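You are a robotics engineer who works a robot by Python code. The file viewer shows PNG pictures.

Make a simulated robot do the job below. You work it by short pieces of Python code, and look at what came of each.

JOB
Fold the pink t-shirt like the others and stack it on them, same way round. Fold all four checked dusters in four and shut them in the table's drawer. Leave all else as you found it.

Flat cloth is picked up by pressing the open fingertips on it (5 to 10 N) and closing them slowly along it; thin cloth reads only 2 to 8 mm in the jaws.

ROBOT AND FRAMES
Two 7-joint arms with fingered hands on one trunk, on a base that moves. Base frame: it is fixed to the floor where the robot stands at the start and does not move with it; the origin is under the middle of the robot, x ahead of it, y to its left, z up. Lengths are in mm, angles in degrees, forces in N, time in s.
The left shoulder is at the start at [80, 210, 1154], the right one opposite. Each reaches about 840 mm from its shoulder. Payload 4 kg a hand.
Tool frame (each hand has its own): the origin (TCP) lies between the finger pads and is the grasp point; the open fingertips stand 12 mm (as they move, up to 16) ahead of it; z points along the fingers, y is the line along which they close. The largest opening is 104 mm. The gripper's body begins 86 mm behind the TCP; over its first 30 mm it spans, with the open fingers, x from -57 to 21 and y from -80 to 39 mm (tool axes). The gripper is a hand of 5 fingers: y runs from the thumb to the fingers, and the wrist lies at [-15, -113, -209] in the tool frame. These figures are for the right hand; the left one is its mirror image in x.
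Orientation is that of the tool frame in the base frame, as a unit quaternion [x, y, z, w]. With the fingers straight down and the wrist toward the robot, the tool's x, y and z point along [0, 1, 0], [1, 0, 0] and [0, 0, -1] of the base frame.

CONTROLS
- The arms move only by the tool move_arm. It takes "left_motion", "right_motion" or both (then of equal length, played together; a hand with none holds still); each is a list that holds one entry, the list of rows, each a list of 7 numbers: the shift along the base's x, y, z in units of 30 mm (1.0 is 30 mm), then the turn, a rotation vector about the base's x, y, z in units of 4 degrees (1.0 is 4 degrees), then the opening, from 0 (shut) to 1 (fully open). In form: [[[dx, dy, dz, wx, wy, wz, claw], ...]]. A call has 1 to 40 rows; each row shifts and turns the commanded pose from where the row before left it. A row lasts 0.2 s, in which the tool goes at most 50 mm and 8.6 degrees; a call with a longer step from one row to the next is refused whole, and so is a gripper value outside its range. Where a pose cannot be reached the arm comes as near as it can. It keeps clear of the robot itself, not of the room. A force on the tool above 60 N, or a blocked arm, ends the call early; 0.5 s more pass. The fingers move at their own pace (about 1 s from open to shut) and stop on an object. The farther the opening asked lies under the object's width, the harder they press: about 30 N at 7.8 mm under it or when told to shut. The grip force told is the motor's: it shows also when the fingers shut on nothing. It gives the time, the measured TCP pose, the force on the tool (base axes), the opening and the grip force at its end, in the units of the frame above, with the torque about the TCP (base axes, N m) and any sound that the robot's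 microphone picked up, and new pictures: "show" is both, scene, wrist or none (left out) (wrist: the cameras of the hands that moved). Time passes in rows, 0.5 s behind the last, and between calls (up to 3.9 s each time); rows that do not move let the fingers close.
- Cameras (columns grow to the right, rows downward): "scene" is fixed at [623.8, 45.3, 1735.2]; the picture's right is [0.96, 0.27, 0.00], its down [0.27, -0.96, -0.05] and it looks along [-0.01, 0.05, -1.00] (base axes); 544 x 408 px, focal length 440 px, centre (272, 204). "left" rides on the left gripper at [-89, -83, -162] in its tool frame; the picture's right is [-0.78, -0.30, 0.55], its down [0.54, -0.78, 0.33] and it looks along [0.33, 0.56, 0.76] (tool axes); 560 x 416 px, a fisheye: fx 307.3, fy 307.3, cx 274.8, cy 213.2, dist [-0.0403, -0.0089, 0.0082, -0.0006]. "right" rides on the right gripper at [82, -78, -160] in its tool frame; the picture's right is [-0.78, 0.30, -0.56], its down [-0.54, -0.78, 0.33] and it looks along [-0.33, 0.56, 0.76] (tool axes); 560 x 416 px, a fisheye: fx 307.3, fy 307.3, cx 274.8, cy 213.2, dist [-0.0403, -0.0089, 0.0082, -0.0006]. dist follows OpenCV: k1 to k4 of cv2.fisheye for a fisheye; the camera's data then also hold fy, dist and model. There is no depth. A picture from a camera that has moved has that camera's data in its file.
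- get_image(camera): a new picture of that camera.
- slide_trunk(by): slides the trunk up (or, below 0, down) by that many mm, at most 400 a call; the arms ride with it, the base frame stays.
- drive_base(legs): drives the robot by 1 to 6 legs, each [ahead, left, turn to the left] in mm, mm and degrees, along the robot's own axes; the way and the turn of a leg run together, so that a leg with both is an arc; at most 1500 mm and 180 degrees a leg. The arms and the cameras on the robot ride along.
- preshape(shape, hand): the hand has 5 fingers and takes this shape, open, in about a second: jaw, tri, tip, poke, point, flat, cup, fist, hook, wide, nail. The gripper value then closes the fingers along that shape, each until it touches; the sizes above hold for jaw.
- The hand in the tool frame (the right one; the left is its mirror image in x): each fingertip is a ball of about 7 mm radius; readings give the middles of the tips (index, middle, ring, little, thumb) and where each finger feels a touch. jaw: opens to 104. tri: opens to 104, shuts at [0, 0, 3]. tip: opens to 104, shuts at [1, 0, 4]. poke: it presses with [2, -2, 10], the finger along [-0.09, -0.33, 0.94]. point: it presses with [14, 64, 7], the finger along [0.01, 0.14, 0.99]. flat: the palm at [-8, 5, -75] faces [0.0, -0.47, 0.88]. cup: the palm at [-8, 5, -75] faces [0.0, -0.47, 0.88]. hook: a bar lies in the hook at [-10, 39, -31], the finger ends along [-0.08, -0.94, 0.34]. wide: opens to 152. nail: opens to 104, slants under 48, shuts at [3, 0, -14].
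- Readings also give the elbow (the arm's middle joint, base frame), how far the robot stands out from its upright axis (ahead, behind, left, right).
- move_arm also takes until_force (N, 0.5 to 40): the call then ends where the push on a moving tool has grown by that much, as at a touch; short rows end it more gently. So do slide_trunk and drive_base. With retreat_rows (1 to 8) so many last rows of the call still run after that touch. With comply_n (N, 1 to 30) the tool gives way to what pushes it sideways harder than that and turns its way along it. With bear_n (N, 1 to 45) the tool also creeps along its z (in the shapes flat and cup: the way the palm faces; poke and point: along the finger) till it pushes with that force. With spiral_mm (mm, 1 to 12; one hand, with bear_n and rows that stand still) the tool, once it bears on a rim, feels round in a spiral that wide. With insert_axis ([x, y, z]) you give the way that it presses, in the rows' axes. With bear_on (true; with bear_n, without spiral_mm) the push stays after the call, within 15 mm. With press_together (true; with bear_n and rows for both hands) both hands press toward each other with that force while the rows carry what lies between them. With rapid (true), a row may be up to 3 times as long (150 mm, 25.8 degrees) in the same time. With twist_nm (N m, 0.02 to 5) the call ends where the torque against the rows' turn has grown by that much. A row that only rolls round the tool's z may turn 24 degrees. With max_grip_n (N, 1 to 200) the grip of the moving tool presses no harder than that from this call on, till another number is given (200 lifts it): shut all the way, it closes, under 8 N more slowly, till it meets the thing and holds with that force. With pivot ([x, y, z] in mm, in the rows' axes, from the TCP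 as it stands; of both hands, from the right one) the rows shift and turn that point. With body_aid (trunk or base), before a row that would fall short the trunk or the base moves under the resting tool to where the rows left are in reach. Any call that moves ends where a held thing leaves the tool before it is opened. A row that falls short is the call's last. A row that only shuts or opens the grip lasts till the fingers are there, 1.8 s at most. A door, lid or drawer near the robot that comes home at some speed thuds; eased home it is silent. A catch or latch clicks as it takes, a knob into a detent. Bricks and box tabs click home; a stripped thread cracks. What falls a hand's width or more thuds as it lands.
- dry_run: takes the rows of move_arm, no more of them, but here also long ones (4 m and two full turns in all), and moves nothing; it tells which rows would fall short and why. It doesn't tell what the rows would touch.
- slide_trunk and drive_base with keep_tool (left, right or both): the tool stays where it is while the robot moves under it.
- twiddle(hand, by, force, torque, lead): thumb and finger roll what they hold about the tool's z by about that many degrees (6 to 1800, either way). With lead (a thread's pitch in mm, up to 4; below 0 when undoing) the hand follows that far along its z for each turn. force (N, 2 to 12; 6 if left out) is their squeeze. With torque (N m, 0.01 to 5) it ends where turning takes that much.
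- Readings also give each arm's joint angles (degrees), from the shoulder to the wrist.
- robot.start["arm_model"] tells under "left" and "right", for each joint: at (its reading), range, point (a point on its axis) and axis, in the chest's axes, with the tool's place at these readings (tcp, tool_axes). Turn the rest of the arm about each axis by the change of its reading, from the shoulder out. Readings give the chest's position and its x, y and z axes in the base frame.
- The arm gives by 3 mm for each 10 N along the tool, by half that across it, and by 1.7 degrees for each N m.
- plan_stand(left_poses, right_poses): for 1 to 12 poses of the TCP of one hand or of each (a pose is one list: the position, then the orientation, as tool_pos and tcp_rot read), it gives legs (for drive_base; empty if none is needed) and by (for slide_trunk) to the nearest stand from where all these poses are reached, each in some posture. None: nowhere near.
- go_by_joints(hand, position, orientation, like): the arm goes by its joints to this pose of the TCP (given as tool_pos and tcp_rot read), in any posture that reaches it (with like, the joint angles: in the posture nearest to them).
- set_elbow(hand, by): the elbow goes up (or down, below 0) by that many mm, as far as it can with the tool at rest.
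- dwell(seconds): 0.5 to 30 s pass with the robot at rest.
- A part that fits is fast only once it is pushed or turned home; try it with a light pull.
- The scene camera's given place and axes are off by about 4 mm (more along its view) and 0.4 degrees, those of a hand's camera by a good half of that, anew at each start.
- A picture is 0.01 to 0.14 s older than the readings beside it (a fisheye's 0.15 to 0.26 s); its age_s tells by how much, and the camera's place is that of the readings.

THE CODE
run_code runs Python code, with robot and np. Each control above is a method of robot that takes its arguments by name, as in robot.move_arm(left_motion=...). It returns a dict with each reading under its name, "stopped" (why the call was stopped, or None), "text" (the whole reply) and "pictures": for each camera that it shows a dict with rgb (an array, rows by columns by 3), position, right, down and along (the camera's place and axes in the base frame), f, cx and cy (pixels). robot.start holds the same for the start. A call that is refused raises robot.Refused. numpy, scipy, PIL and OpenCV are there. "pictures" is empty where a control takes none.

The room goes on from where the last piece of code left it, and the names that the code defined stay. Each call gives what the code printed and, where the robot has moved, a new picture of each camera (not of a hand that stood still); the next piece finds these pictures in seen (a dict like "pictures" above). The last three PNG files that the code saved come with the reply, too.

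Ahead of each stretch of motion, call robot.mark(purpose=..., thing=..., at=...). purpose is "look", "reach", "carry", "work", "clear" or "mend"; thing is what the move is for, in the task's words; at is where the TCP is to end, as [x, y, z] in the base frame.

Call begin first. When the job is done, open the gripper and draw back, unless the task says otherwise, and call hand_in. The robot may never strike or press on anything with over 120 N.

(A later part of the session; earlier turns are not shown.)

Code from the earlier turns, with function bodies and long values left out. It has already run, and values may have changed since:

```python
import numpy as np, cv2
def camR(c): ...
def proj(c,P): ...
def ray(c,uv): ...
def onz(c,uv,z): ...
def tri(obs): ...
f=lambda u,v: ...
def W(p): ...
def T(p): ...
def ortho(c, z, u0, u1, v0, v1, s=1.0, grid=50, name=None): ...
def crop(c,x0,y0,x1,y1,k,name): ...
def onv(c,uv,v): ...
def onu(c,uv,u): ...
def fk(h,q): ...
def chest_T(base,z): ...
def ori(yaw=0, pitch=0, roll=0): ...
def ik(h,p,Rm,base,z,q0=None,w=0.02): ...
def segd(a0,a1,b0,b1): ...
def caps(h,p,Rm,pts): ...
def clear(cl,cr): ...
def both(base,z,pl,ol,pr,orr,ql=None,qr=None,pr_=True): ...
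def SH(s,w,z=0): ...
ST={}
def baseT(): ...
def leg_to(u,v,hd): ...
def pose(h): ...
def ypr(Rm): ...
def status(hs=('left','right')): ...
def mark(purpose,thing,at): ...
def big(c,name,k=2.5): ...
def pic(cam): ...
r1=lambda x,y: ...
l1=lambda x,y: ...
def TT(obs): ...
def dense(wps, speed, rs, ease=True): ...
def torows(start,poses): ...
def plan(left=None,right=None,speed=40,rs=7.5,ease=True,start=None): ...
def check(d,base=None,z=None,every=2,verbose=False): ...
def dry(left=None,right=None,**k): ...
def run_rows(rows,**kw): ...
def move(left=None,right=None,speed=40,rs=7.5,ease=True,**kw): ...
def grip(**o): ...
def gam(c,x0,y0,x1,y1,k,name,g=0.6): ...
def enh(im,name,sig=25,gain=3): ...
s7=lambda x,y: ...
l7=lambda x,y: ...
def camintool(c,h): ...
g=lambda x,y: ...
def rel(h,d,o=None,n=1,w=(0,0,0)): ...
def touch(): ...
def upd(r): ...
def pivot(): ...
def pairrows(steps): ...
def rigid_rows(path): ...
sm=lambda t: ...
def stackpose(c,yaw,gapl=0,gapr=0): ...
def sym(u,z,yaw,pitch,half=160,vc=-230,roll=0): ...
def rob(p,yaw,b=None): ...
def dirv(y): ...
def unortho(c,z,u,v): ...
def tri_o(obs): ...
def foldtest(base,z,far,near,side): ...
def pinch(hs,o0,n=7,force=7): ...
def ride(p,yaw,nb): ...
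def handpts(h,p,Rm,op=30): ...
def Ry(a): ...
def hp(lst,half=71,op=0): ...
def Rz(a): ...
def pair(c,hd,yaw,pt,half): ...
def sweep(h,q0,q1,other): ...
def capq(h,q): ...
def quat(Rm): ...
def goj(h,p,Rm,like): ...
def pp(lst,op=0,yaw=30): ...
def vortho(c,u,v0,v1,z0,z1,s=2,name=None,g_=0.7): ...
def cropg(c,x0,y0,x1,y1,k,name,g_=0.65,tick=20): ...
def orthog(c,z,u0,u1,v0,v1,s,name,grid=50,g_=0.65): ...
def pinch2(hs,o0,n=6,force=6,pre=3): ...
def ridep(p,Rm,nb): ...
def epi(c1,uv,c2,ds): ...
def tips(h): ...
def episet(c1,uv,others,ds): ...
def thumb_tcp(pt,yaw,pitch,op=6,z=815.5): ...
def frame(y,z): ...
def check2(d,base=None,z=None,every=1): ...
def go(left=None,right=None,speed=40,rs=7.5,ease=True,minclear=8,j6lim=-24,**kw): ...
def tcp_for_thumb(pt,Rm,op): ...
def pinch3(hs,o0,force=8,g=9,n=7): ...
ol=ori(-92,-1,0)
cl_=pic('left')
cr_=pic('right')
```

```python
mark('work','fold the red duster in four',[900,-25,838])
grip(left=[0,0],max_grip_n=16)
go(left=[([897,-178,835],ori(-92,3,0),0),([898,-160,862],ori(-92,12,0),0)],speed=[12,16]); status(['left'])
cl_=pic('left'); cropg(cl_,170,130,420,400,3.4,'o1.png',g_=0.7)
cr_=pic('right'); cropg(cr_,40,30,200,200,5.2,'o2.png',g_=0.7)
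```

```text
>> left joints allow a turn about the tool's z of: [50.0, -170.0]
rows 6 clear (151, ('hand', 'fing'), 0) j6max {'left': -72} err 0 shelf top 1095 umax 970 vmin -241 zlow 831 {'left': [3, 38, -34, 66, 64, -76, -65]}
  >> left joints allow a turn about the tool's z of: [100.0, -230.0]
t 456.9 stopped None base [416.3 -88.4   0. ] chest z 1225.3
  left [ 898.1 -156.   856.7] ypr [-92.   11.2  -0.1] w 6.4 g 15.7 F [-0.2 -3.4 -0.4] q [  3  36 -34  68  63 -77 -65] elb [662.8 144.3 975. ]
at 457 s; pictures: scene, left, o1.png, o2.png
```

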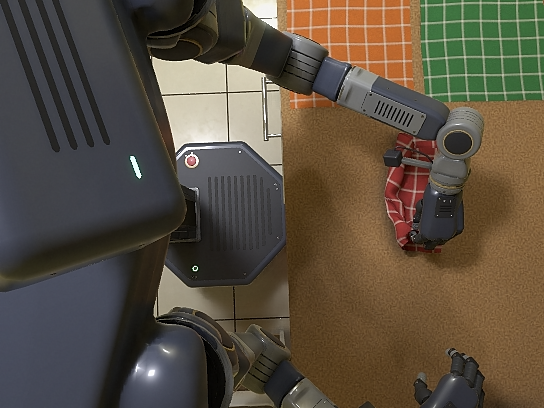

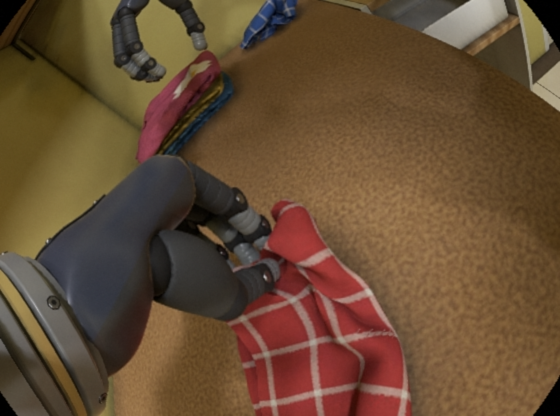

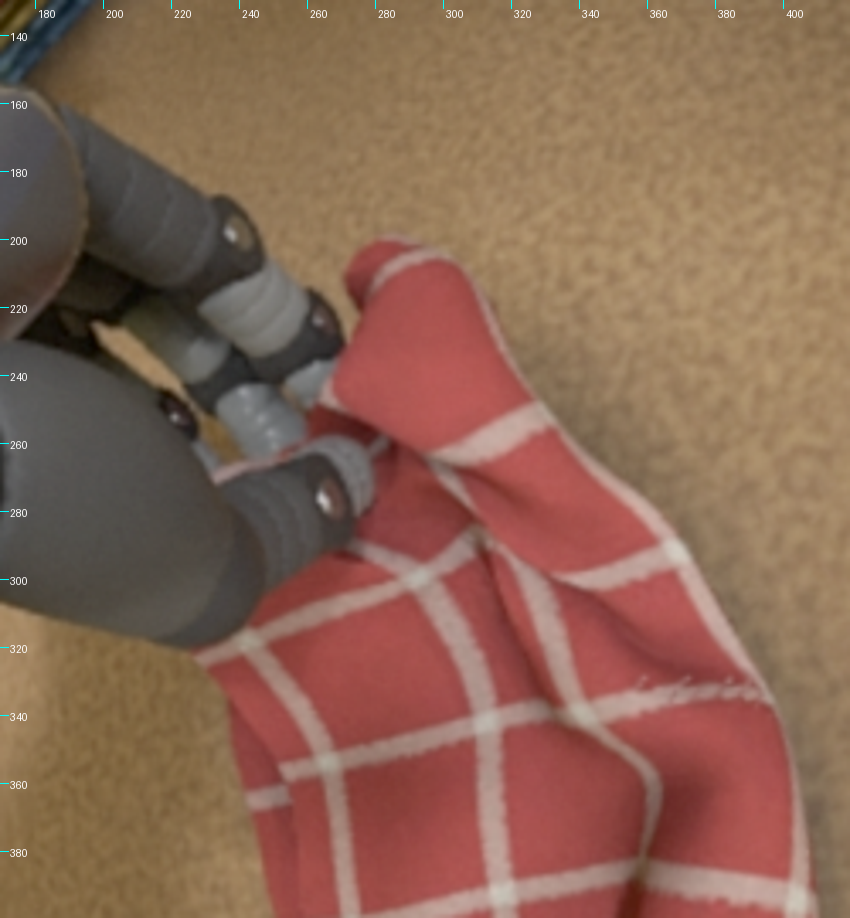

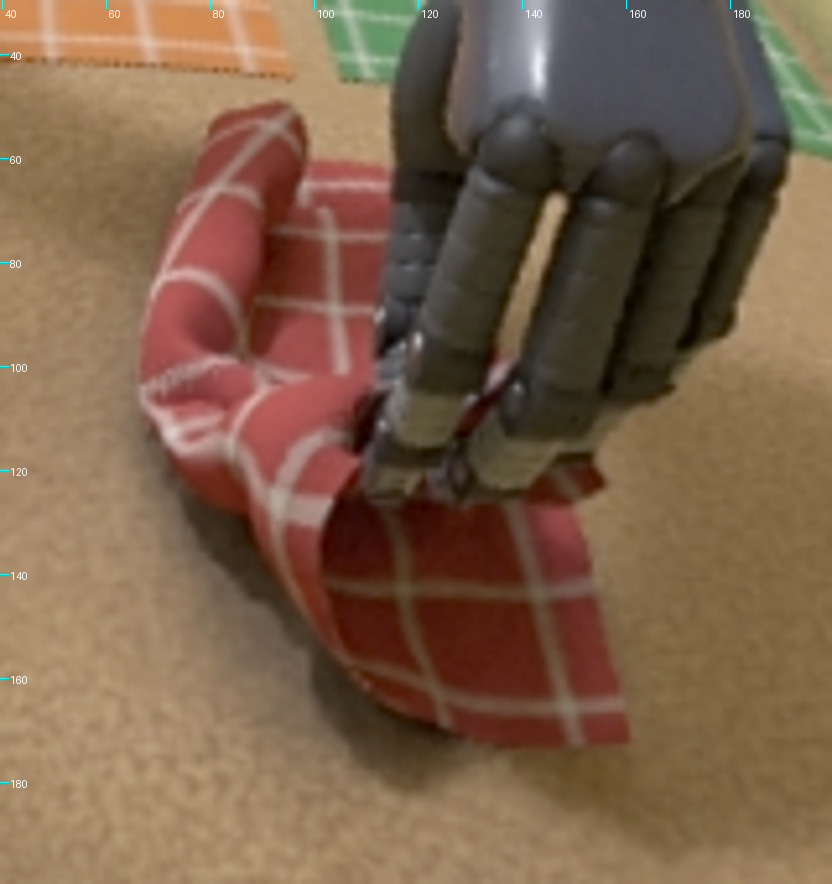

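```python
mark('mend','top layer of the red duster',[896,-182,814])
ol=ori(-92,-1,0)
go(left=[([897,-158,830],ori(-92,3,0),0),([896,-158,814],ol,0)],speed=[16,10])
rows={'left':rel('left',[0,0,0],0)+[rel('left',[0,-4.8,0],o)[0] for o in (10,20,30,40,48)]}
run_rows(rows,bear_n=3); status(['left'])
go(left=[([896,-180,850],ol,40),([905,-40,900],ori(-70,8,0),20),([915,70,890],ori(-60,14,0),8)],speed=[20,40,34])
sc=pic('scene'); ortho(sc,803,760,1060,-280,120,2.4,grid=50,name='o1.png')
cl_=pic('left'); cr_=pic('right'); cropg(cr_,40,30,200,200,5.2,'o2.png',g_=0.7)
```

```text
rows 5 clear (176, ('hand', 'fing'), 1) j6max {'left': -75} err 0 shelf top 1089 umax 970 vmin -215 zlow 829 {'left': [-2, 40, -39, 61, 55, -75, -60]}
  >> left joints allow a turn about the tool's z of: [60.0, -190.0]
  >> left joints allow a turn about the tool's z of: [50.0, -170.0]
t 460.0 stopped None base [416.3 -88.4   0. ] chest z 1225.3
  left [ 895.9 -183.   813.7] ypr [-92.   -1.2  -0.2] w 47.7 g 0.0 F [-1.1 -1.5 -1.2] q [ -6  41 -39  60  54 -73 -57] elb [684.  118.6 989. ]
rows 11 clear (146, ('hand', 'fing'), 1) j6max {'left': -74} err 0 shelf top 1140 umax 971 vmin -240 zlow 839 {'left': [32, 23, -22, 89, 55, -87, -61]}
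  >> left joints allow a turn about the tool's z of: [150.0, -140.0]
at 463 s; pictures: scene, left, o1.png, o2.png
```

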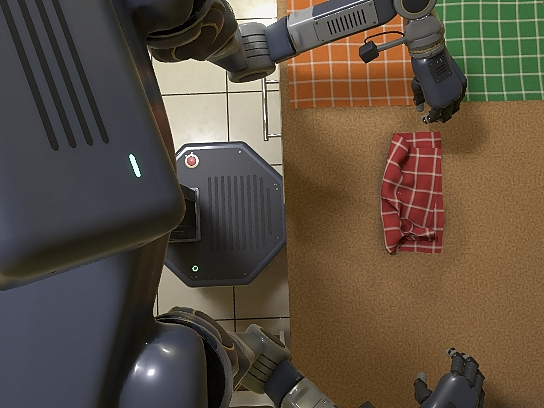

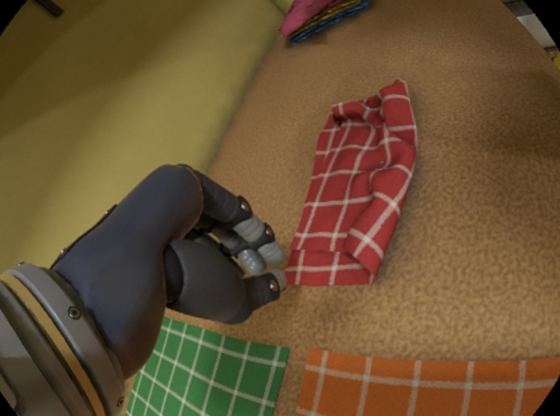

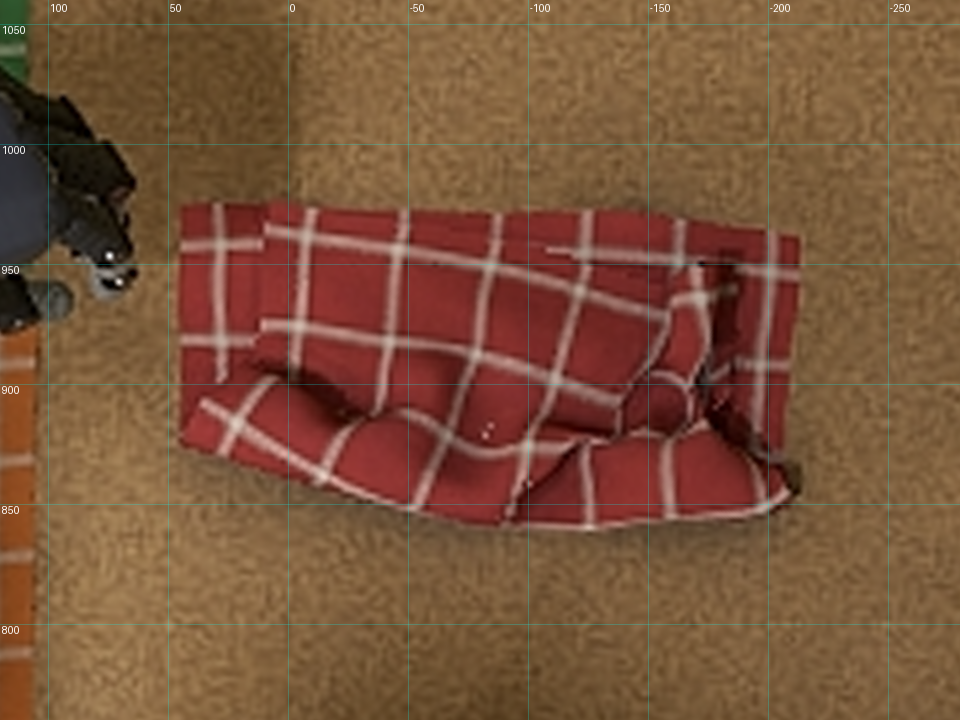

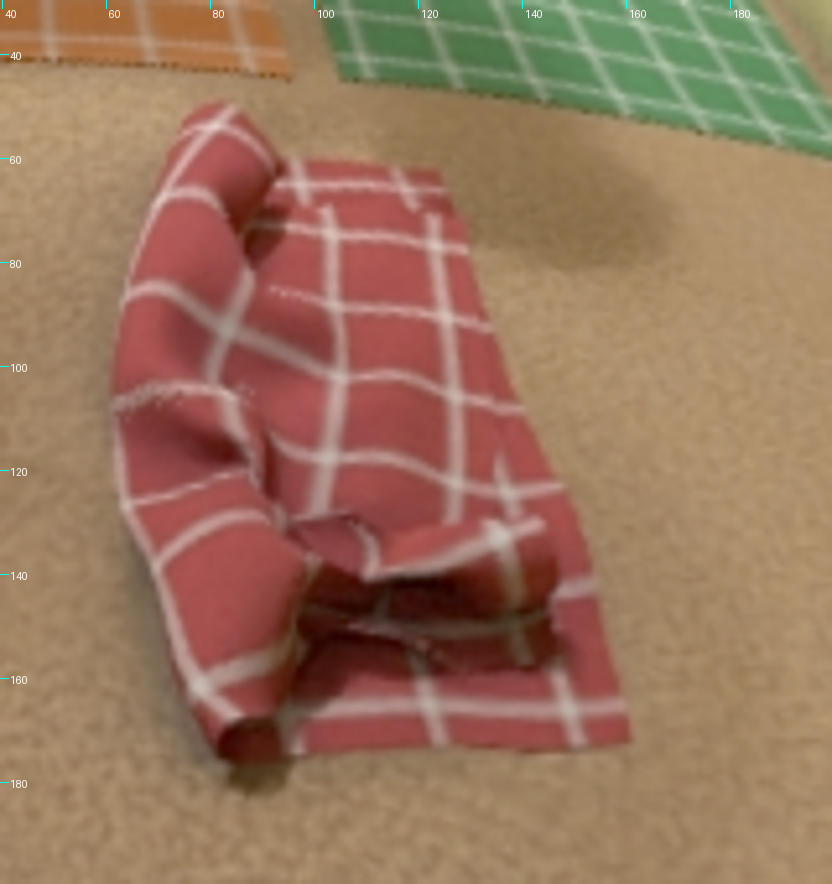

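```python
cropg(cl_,310,70,430,170,7.5,'o1.png',g_=0.65,tick=10); cropg(cr_,75,115,170,185,9.5,'o2.png',g_=0.65,tick=10)
for uv in ((146,158),(122,158),(138,150),(120,152)): print(uv,T(onz(cr_,uv,804)))
ortho(sc,806,820,1000,-240,-100,6,grid=20,name='o3.png')
```

```text
(146, 158) [ 945.7 -187.6  804. ]
(122, 158) [ 910.9 -184.5  804. ]
(138, 150) [ 938.6 -173.   804. ]
(120, 152) [ 911.1 -174.4  804. ]
at 463 s; pictures: o1.png, o2.png, o3.png
```

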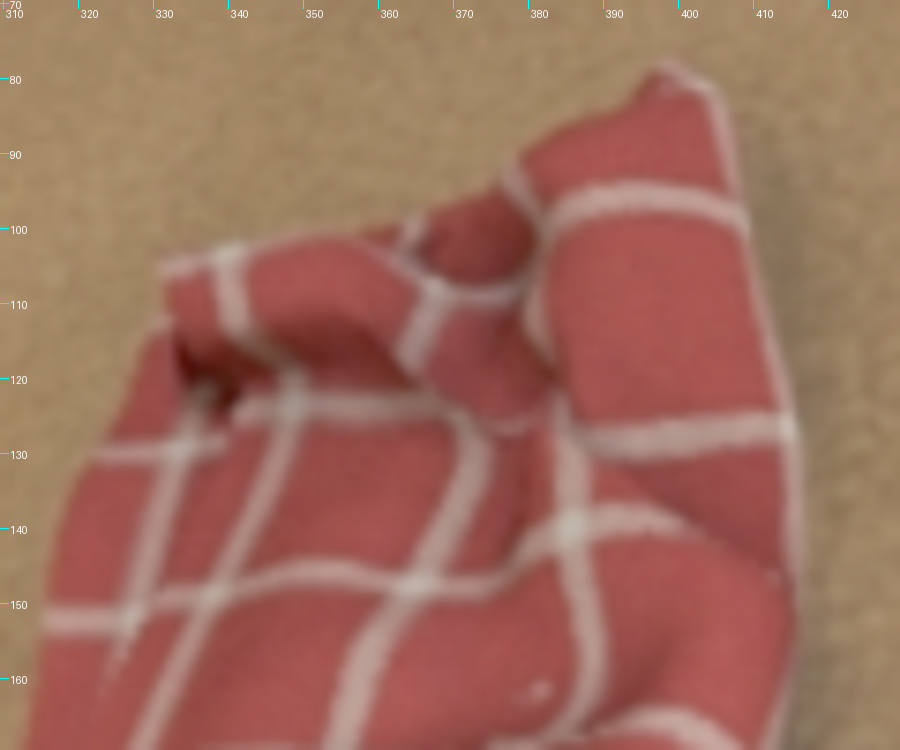

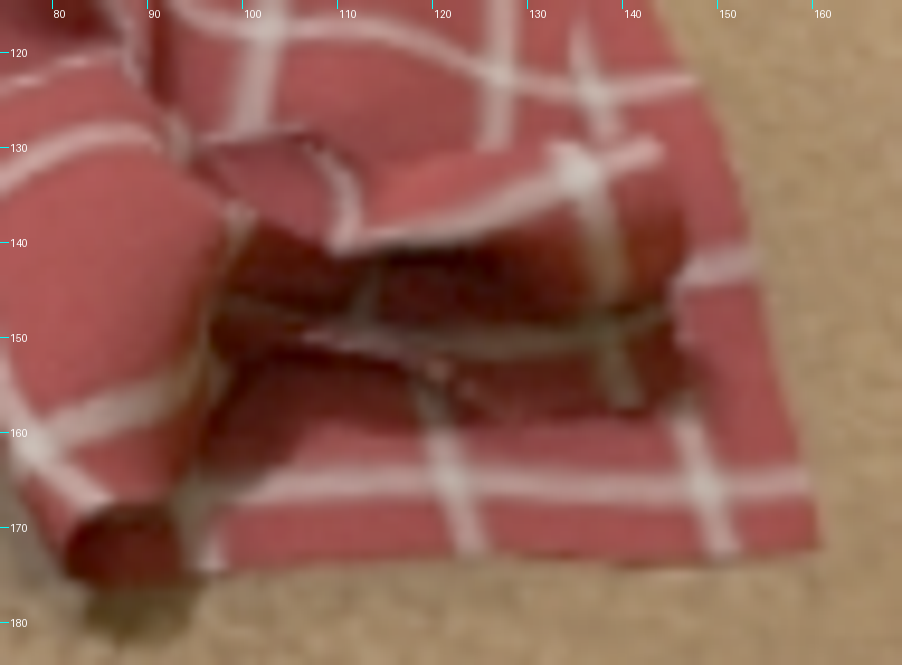

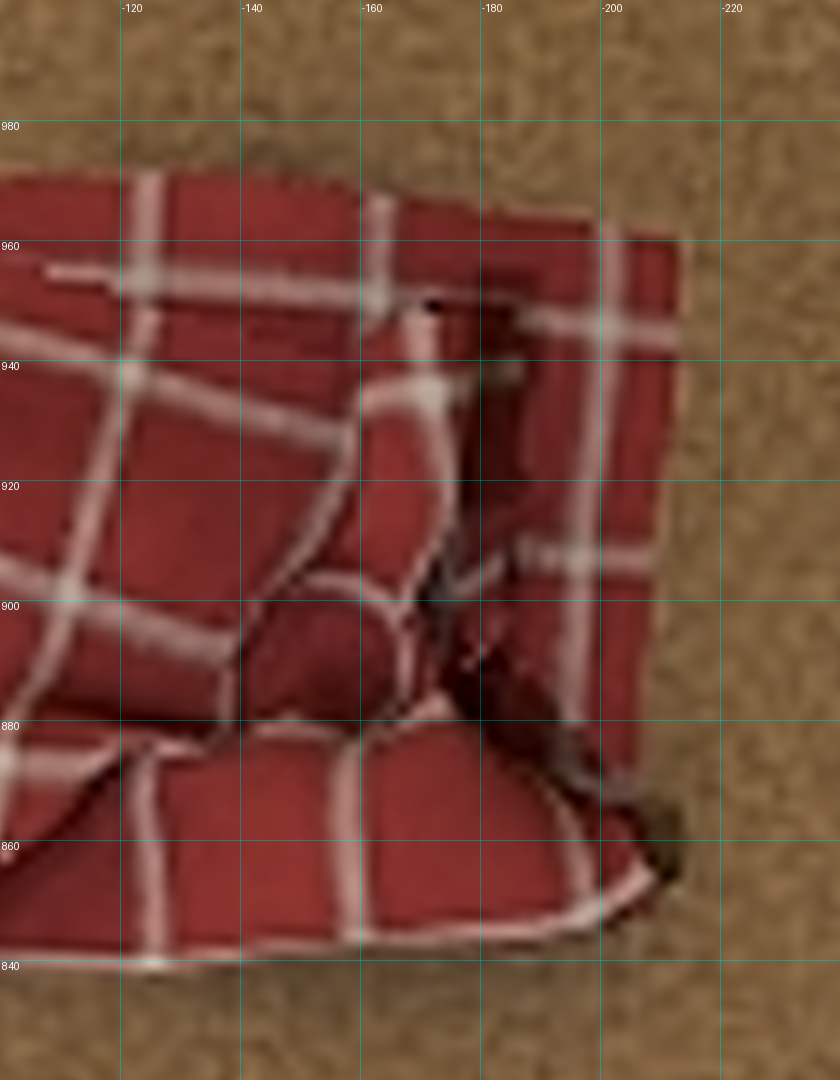

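```python
mark('mend','smooth the top layer of the red duster',[945,25,812])
pr,orr=thumb_tcp((933,-181.5),85,24,z=816.5); ol=ori(-50,0,0); pl=np.array([945,-8,812.])
go(left=[(pl+[-3,10,40],ol,6),(pl,ol,6)],right=[(pr+[0,-14,40],orr,6),(pr,orr,6)],speed=[38,12]); status()
cr_=pic('right'); cropg(cr_,170,170,380,380,4,'o1.png',g_=0.6)
```

```text
rows 12 clear (94, ('hand', 'hand'), 10) j6max {'left': -71, 'right': -86} err 0 shelf top 1076 umax 1008 vmin -553 zlow 827 {'left': [16, 26, -29, 78, 35, -71, -38], 'right': [18, 33, -19, 54, 71, -86, -93]}
  >> left joints allow a turn about the tool's z of: [100.0, -190.0] | right joints allow a turn about the tool's z of: [270.0, -90.0]
t 465.7 stopped None base [416.3 -88.4   0. ] chest z 1225.9
  left [945.1  -7.5 812.6] ypr [-49.8   0.3   0.1] w 6.2 g 0.0 F [-0.4 -2.   1.2] q [ 17  24 -31  80  34 -70 -37] elb [599.3 165.7 946. ]
  right [ 933.8 -172.4  817.8] ypr [85.1 24.4 -0.2] w 5.0 g 0.1 F [ 0.7 -2.7  2.1] q [ 19  31 -19  57  71 -87 -92] elb [ 628.8 -347.9  960. ]
at 466 s; pictures: scene, right, left, o1.png
```

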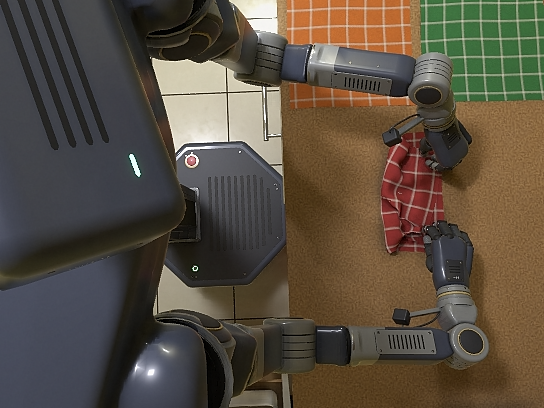

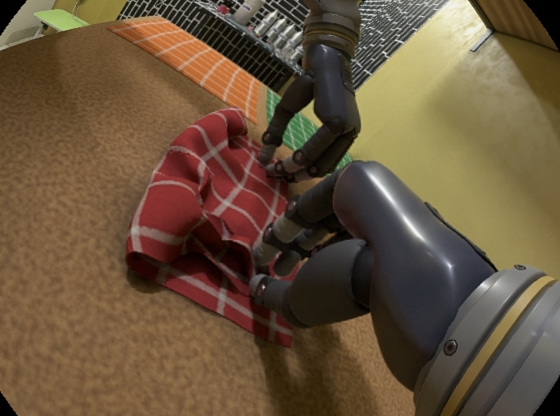

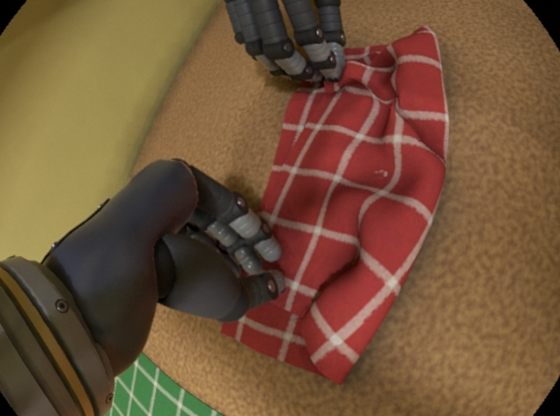

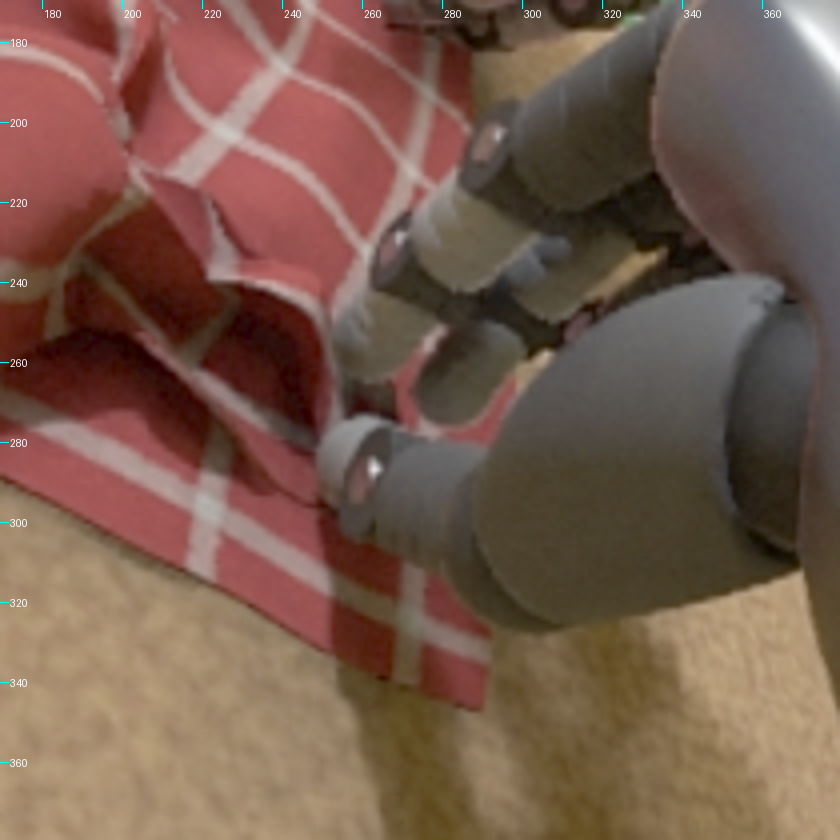

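```python
rows={'left':rel('left',[0,0,-1.5])+rel('left',[3,36,0],n=4),'right':rel('right',[0,0,-1.5])+rel('right',[12,-20,0],n=4)}
run_rows(rows); status()
sc=pic('scene'); ortho(sc,803,760,1060,-280,120,2.4,grid=50,name='o1.png')
```

```text
>> left joints allow a turn about the tool's z of: [110.0, -200.0] | right joints allow a turn about the tool's z of: [260.0, -80.0]
t 467.2 stopped None base [416.3 -88.4   0. ] chest z 1225.9
  left [948.2  26.7 812.6] ypr [-49.9   0.7   0. ] w 6.9 g 0.1 F [ 0.  -4.2  4.4] q [ 21  24 -30  79  37 -72 -43] elb [596.1 172.  946. ]
  right [ 945.1 -192.3  816.8] ypr [85.  24.5 -0.1] w 4.8 g 0.0 F [0.3 1.7 4.8] q [ 20  34 -18  52  72 -88 -95] elb [ 642.2 -355.2  968. ]
at 467 s; pictures: scene, right, left, o1.png
```

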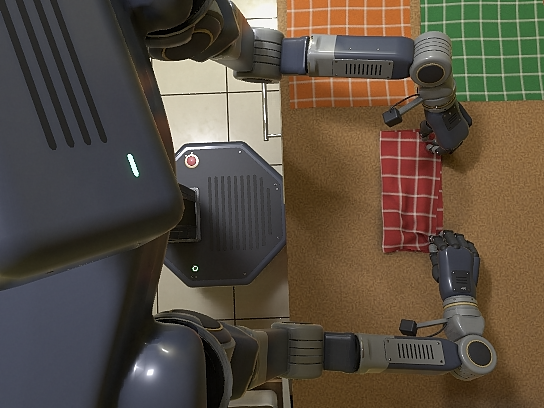

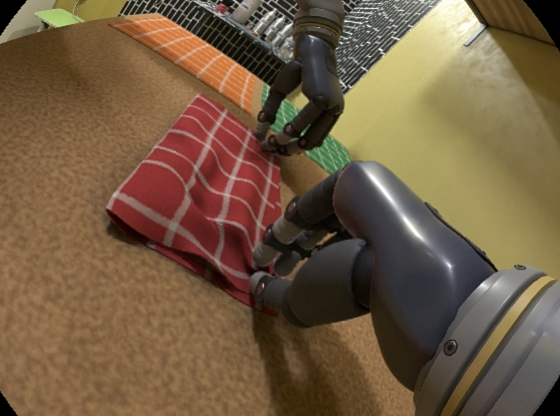

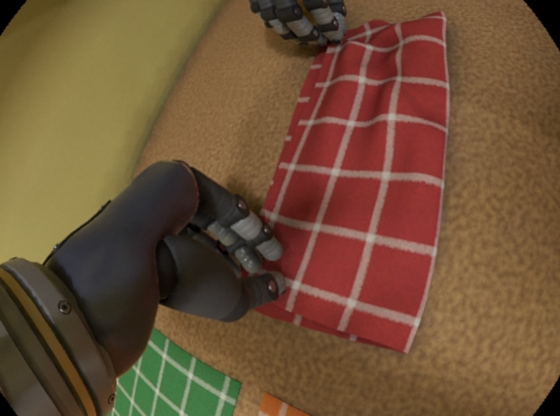

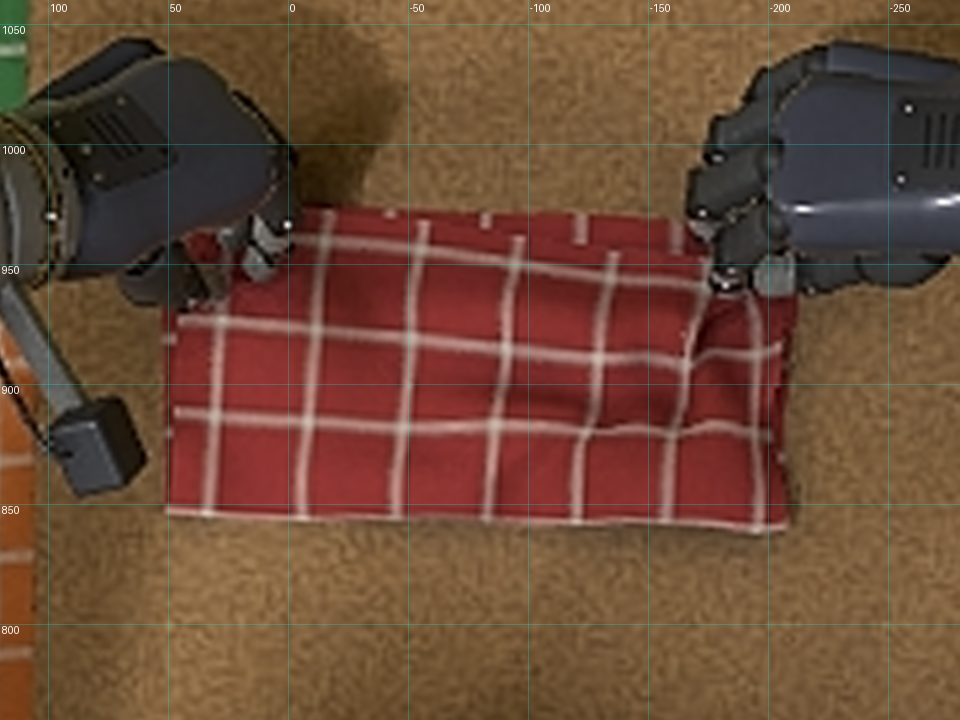

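```python
cl_=pic('left'); cr_=pic('right'); cropg(cr_,90,150,290,330,4.8,'o1.png',g_=0.5,tick=10); cropg(cl_,340,0,460,100,7.5,'o2.png',g_=0.65,tick=10)
print('fold end',TT([(cl_,(444,13)),(cr_,(107,208))]),TT([(cl_,(445,35)),(cr_,(113,197))]),TT([(cl_,(400,40)),(cr_,(175,228))]))
```

```text
fold end (array([ 838.6, -201.9,  807.6]), [array([-0.6,  0.1]), array([-0.9, -0.5])]) (array([ 839.6, -181.5,  797.8]), [array([ 1.9, -0.2]), array([2.4, 1.3])]) (array([ 882.6, -178.1,  798.4]), [array([0.2, 0. ]), array([0.3, 0.1])])
at 468 s; pictures: o1.png, o2.png
```

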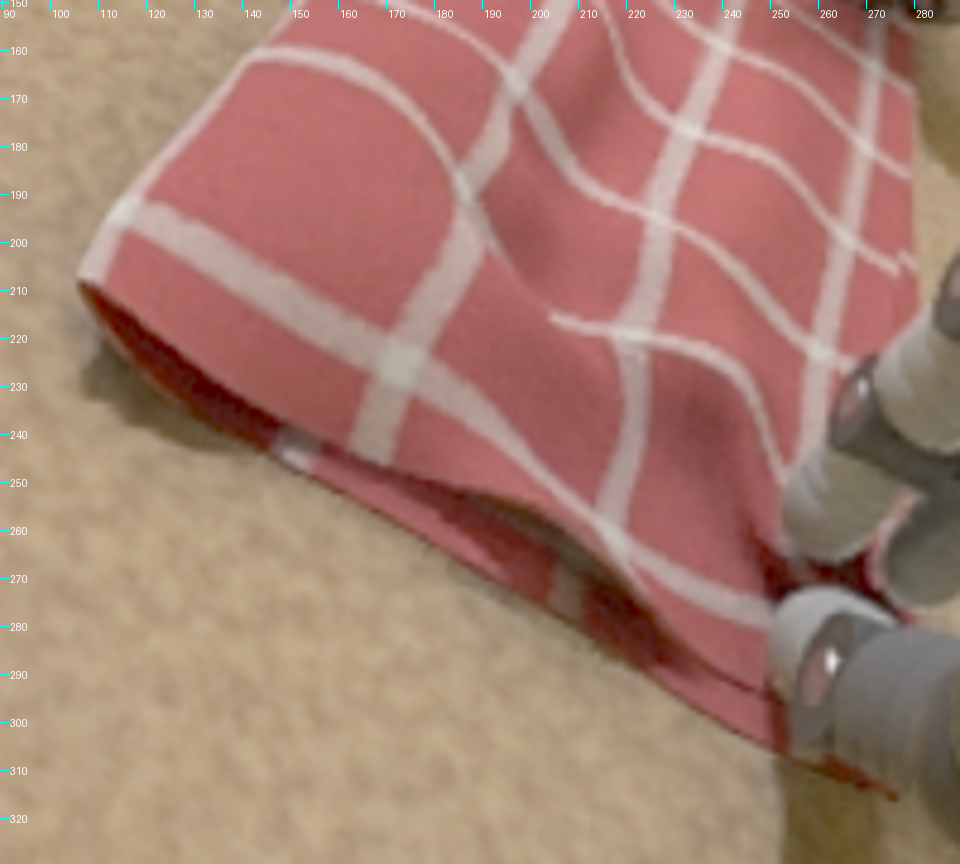

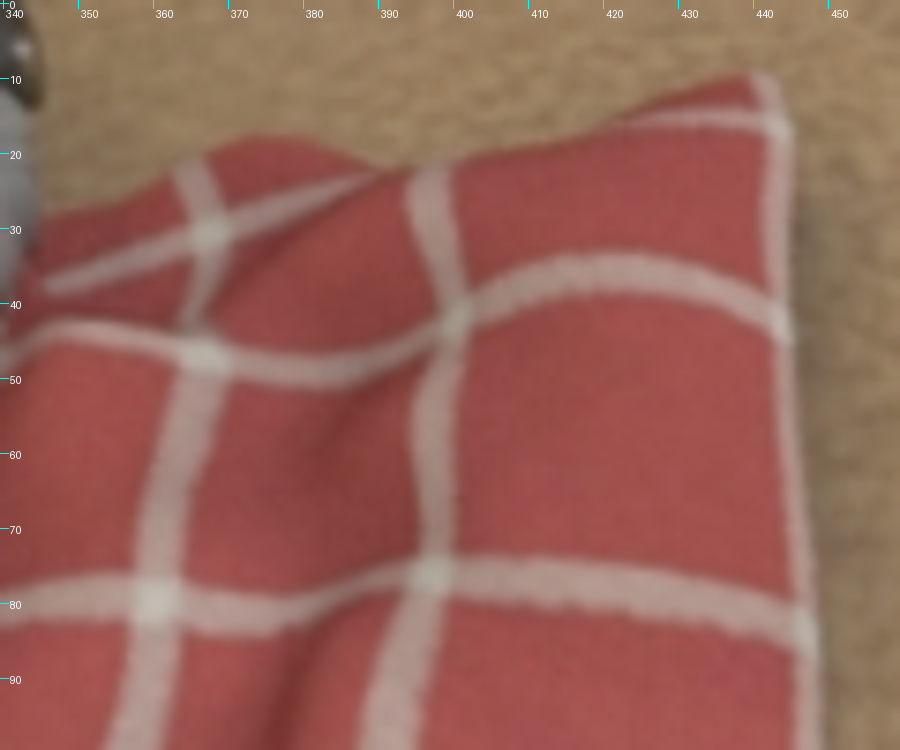

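```python
rows={'right':rel('right',[18,0,0],n=2)}; run_rows(rows); status(['right'])
cl_=pic('left'); cr_=pic('right'); cropg(cr_,70,140,290,330,4.4,'o1.png',g_=0.5,tick=10); cropg(cl_,340,0,460,100,7.5,'o2.png',g_=0.65,tick=10)
```

```text
>> right joints allow a turn about the tool's z of: [250.0, -50.0]
t 468.6 stopped None base [416.2 -88.4   0. ] chest z 1225.9
  right [ 962.5 -192.6  818.6] ypr [85.  24.4  0.1] w 5.5 g 0.1 F [-3.3 -2.1  9. ] q [ 18  38 -18  46  72 -87 -96] elb [ 660.8 -356.   979. ]
at 469 s; pictures: scene, right, o1.png, o2.png
```

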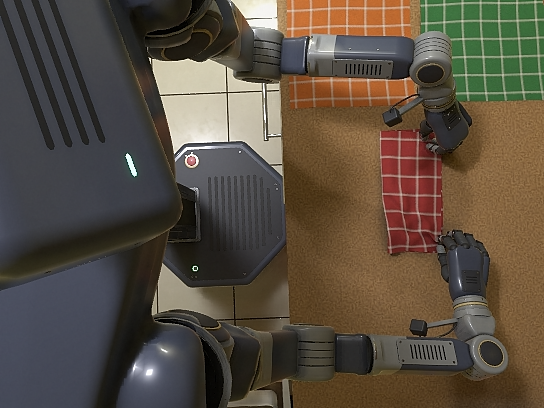

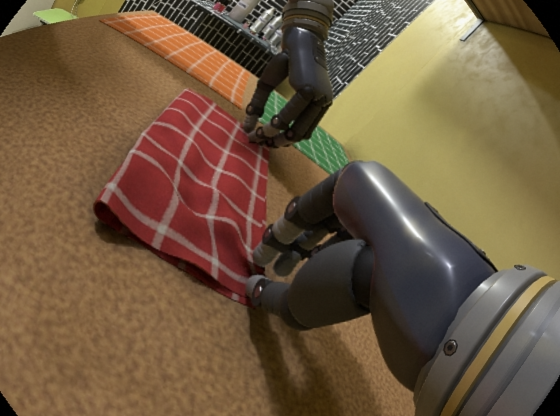

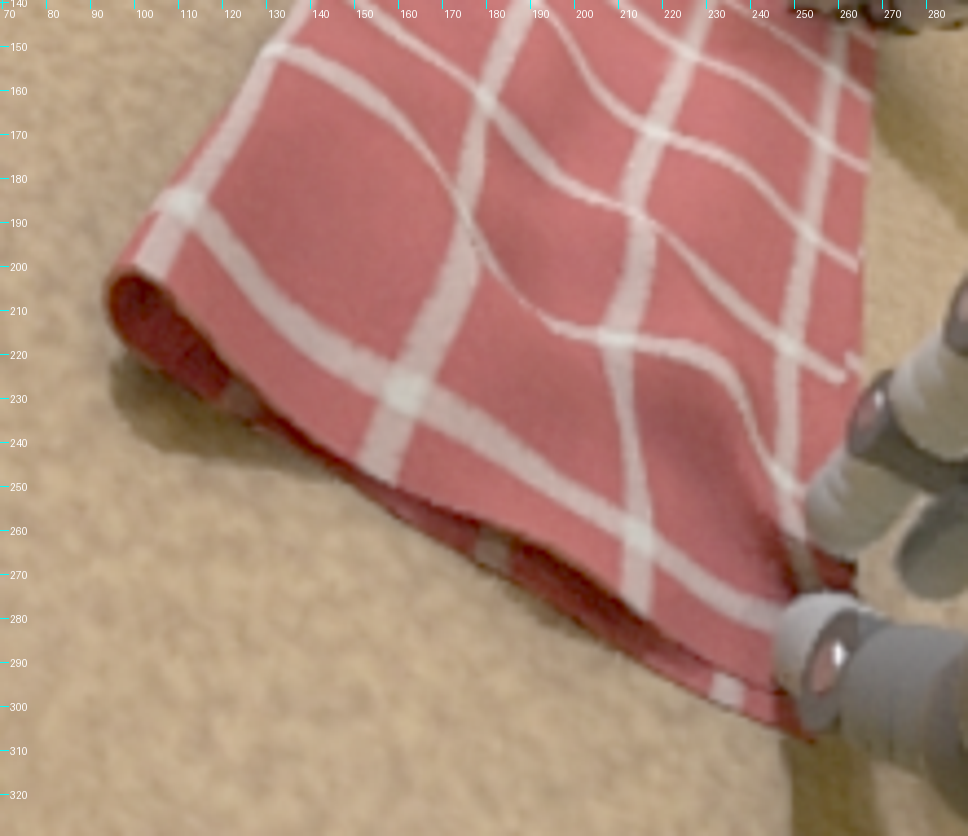

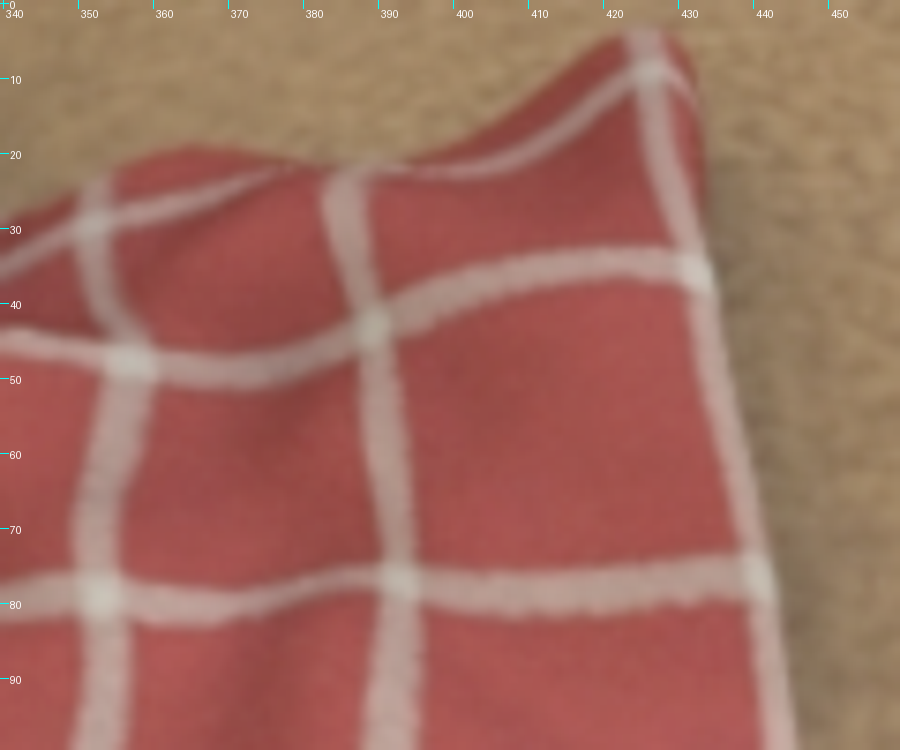

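```python
print('tube top',TT([(cl_,(425,4)),(cr_,(104,201))]),'cross',TT([(cl_,(426,9)),(cr_,(111,186))]),TT([(cl_,(432,36)),(cr_,(131,150))]),TT([(cl_,(389,44)),(cr_,(174,190))]))
q=np.array(ST['left_joint angles'],float)
for p,o in (((859,-184,812),ori(-3,0,0)),((859,-146,880),ori(-3,0,-15)),((859,-72,912),ori(-3,0,-40)),((861,2,885),ori(-3,0,-60)),((863,25,852),ori(-3,0,-62))):
    q,e1,e2,pts=ik('left',p,o,baseT(),1225,q); print(p,np.round(q),round(e1),np.round(pts[3]),np.round(pts[5]),min(round(a[2]-r_) for a,r_ in handpts('left',np.array(p,float),o,0)))
```

```text
tube top (array([ 853.8, -205.6,  816.3]), [array([-0.2,  0. ]), array([-0.3, -0.1])]) cross (array([ 852.8, -194.5,  817.9]), [array([ 0.1, -0. ]), array([0.1, 0.1])]) (array([ 849.8, -155.1,  817.7]), [array([ 0.4, -0.1]), array([0.4, 0.2])]) (array([ 888.3, -158.3,  810.6]), [array([0., 0.]), array([0., 0.])])
(859, -184, 812) [-21.  25. -39.  81. -15. -80.  57.] 0 [606.  92. 948.] [ 746. -163. 1021.] 801
(859, -146, 880) [-10.  17. -33. 101.  -5. -78.  46.] 0 [567. 120. 934.] [ 749.  -72. 1078.] 866
(859, -72, 912) [  7.   3. -17. 110.  29. -69.  22.] 0 [490. 127. 925.] [ 753.   80. 1063.] 887
(861, 2, 885) [ 20.  -0.  -4.  96.  63. -72.  -4.] 0 [473. 115. 926.] [758. 196. 977.] 848
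(863, 25, 852) [ 23.   1.  -2.  88.  68. -74. -13.] 0 [479. 116. 925.] [760. 222. 937.] 814
at 469 s; pictures: none, as the robot has not moved
```

```python
mark('reach','folded corner of the red duster',[857,-186,812])
ol=ori(-3,3.5,0)
pL,oL=pose('left'); pR,oR=pose('right')
go(left=[(pL+[0,0,30],oL,10),([880,-120,875],ori(-18,3,0),37),([857,-186,850],ol,37),([857,-186,816],ol,37)],
   right=[(pR+[0,-3,30],oR,10),([935,-330,900],ori(60,20,0),30),([900,-400,935],ori(45,18,0),40),([895,-410,940],ori(45,18,0),40)],speed=[16,40,30,16])
pinch3(('left',),{'left':37},force=7)
cl_=pic('left'); cropg(cl_,170,130,420,380,3.6,'o1.png',g_=0.7)
cr_=pic('right'); cropg(cr_,30,70,190,230,5.5,'o2.png',g_=0.7)
```

```text
rows 13 clear (128, ('cam', 'cam'), 9) j6max {'left': -73, 'right': -87} err 0 shelf top 1081 umax 1021 vmin -595 zlow 831 {'left': [-21, 24, -40, 82, -19, -79, 59], 'right': [45, 27, -7, 89, 59, -99, -64]}
  >> left joints allow a turn about the tool's z of: [180.0, -120.0] | right joints allow a turn about the tool's z of: [140.0, -140.0]
  >> left joints allow a turn about the tool's z of: [180.0, -110.0]
t 472.8 stopped None base [416.3 -88.4   0. ] chest z 1225.6
  left [ 858.2 -187.2  812.3] ypr [-3.   3.1 -0.3] w 37.0 g 0.1 F [-2.  -1.1  9. ] q [-22  23 -40  82 -19 -78  59] elb [600.1  96.1 944. ]
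{'left': [[-5.6, 24.5, 4.3], [10.8, 24.6, 4.4], [26.9, 26.0, 0.8], [42.4, 28.5, -12.2], [1.2, -27.4, 3.0]]}
  >> left joints allow a turn about the tool's z of: [180.0, -110.0]
t 475.5 stopped None base [416.3 -88.4   0. ] chest z 1225.5
  left [ 859.3 -186.8  809.7] ypr [-2.7  3.8 -0.3] w 15.4 g 8.9 F [ 0.2 -0.5  7.4] q [-22  23 -40  82 -20 -78  60] elb [598.5  97.7 943. ]
{'left': [[-5.9, 13.4, 3.8], [10.9, 12.7, 2.2], [26.6, 9.9, 0.3], [42.7, 12.1, -10.4], [-1.6, -5.1, -0.1]]}
at 476 s; pictures: scene, right, left, o1.png, o2.png
```

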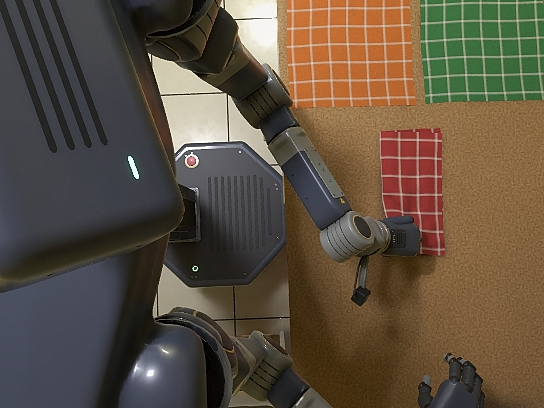

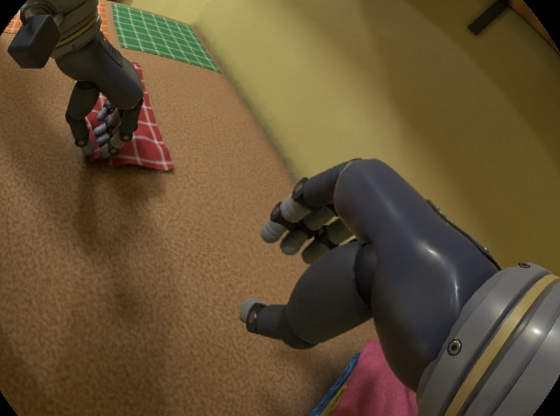

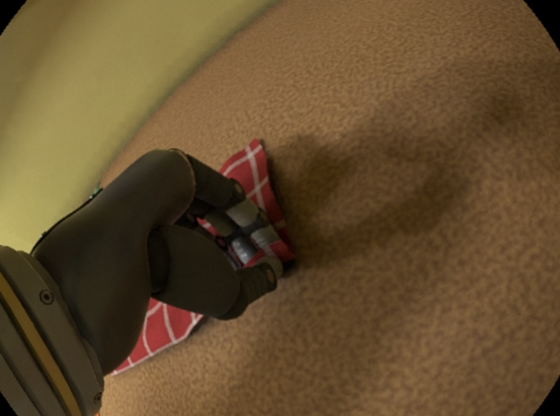

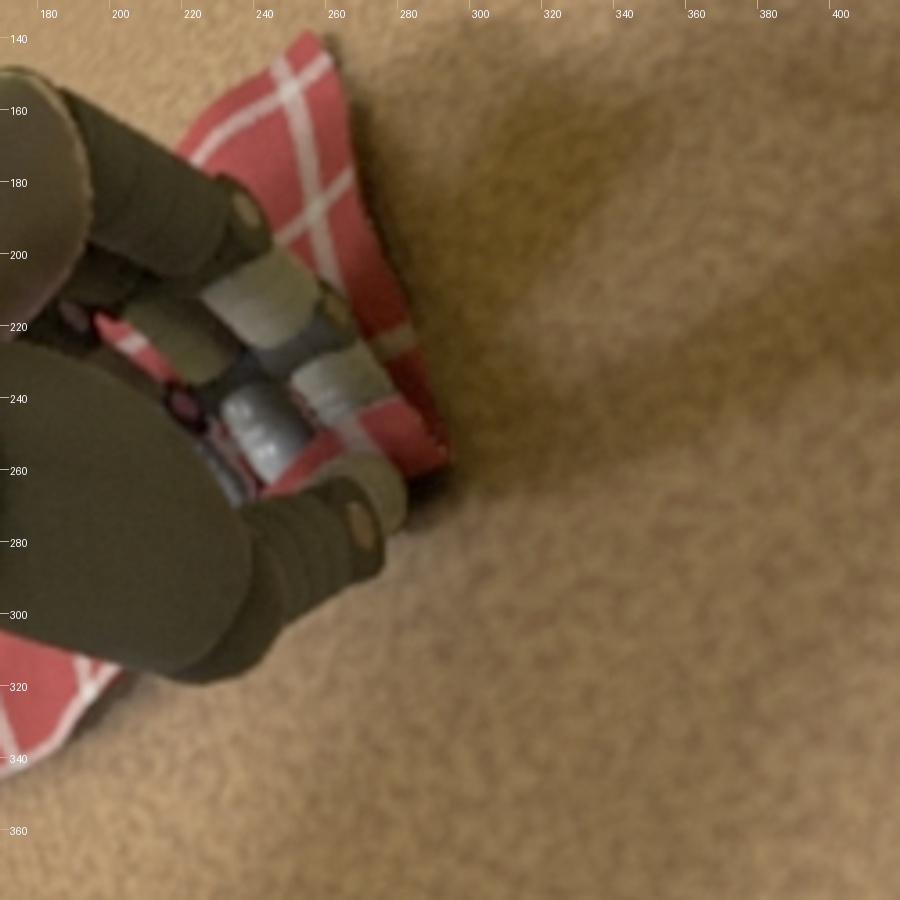

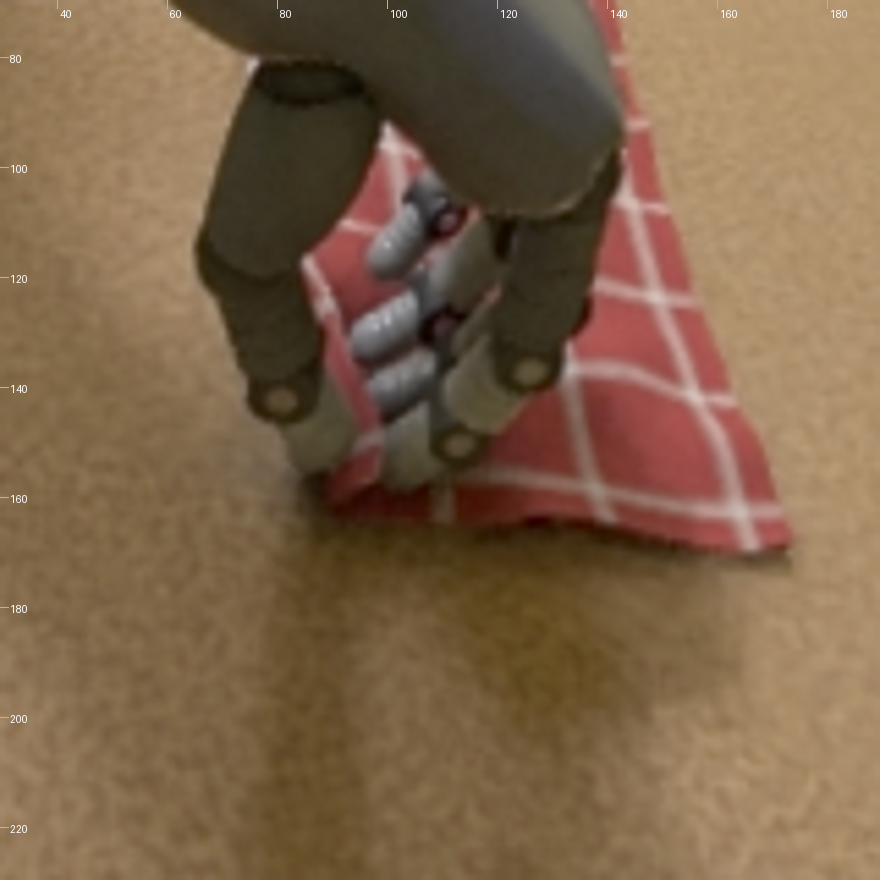

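```python
mark('work','fold the red duster in four',[863,25,852])
grip(left=[0,0],max_grip_n=14); print(ST['left_width'],ST['left_fingertips'])
go(left=[([860,-178,838],ori(-3,0,-5),0),([861,-140,890],ori(-3,0,-22),0),([862,-72,918],ori(-3,0,-45),0)],speed=[12,20,22]); status(['left'])
sc=pic('scene'); ortho(sc,803,760,1060,-280,120,2.4,grid=50,name='o1.png')
cr_=pic('right'); cropg(cr_,30,0,200,190,4.8,'o2.png',g_=0.7)
```

```text
>> left joints allow a turn about the tool's z of: [180.0, -110.0]
10.5 [[-6.1, 11.8, 3.4], [10.8, 8.4, 1.5], [26.5, 7.3, -0.6], [43.6, 10.3, -11.8], [-1.6, -3.4, 0.1]]
rows 10 clear (143, ('cam', 'fore'), 0) j6max {'left': -67} err 0 shelf top 0 umax 920 vmin -285 zlow 831 {'left': [10, 3, -16, 109, 35, -67, 20]}
  >> left joints allow a turn about the tool's z of: [190.0, -130.0]
t 479.0 stopped None base [416.3 -88.4   0. ] chest z 1225.4
  left [860.3 -71.3 913.4] ypr [ -3.2  -0.3 -44.8] w 6.9 g 13.7 F [ 0.2 -0.9 -0.6] q [  9   1 -16 110  35 -67  19] elb [485.  126.8 925. ]
at 480 s; pictures: scene, left, o1.png, o2.png
```

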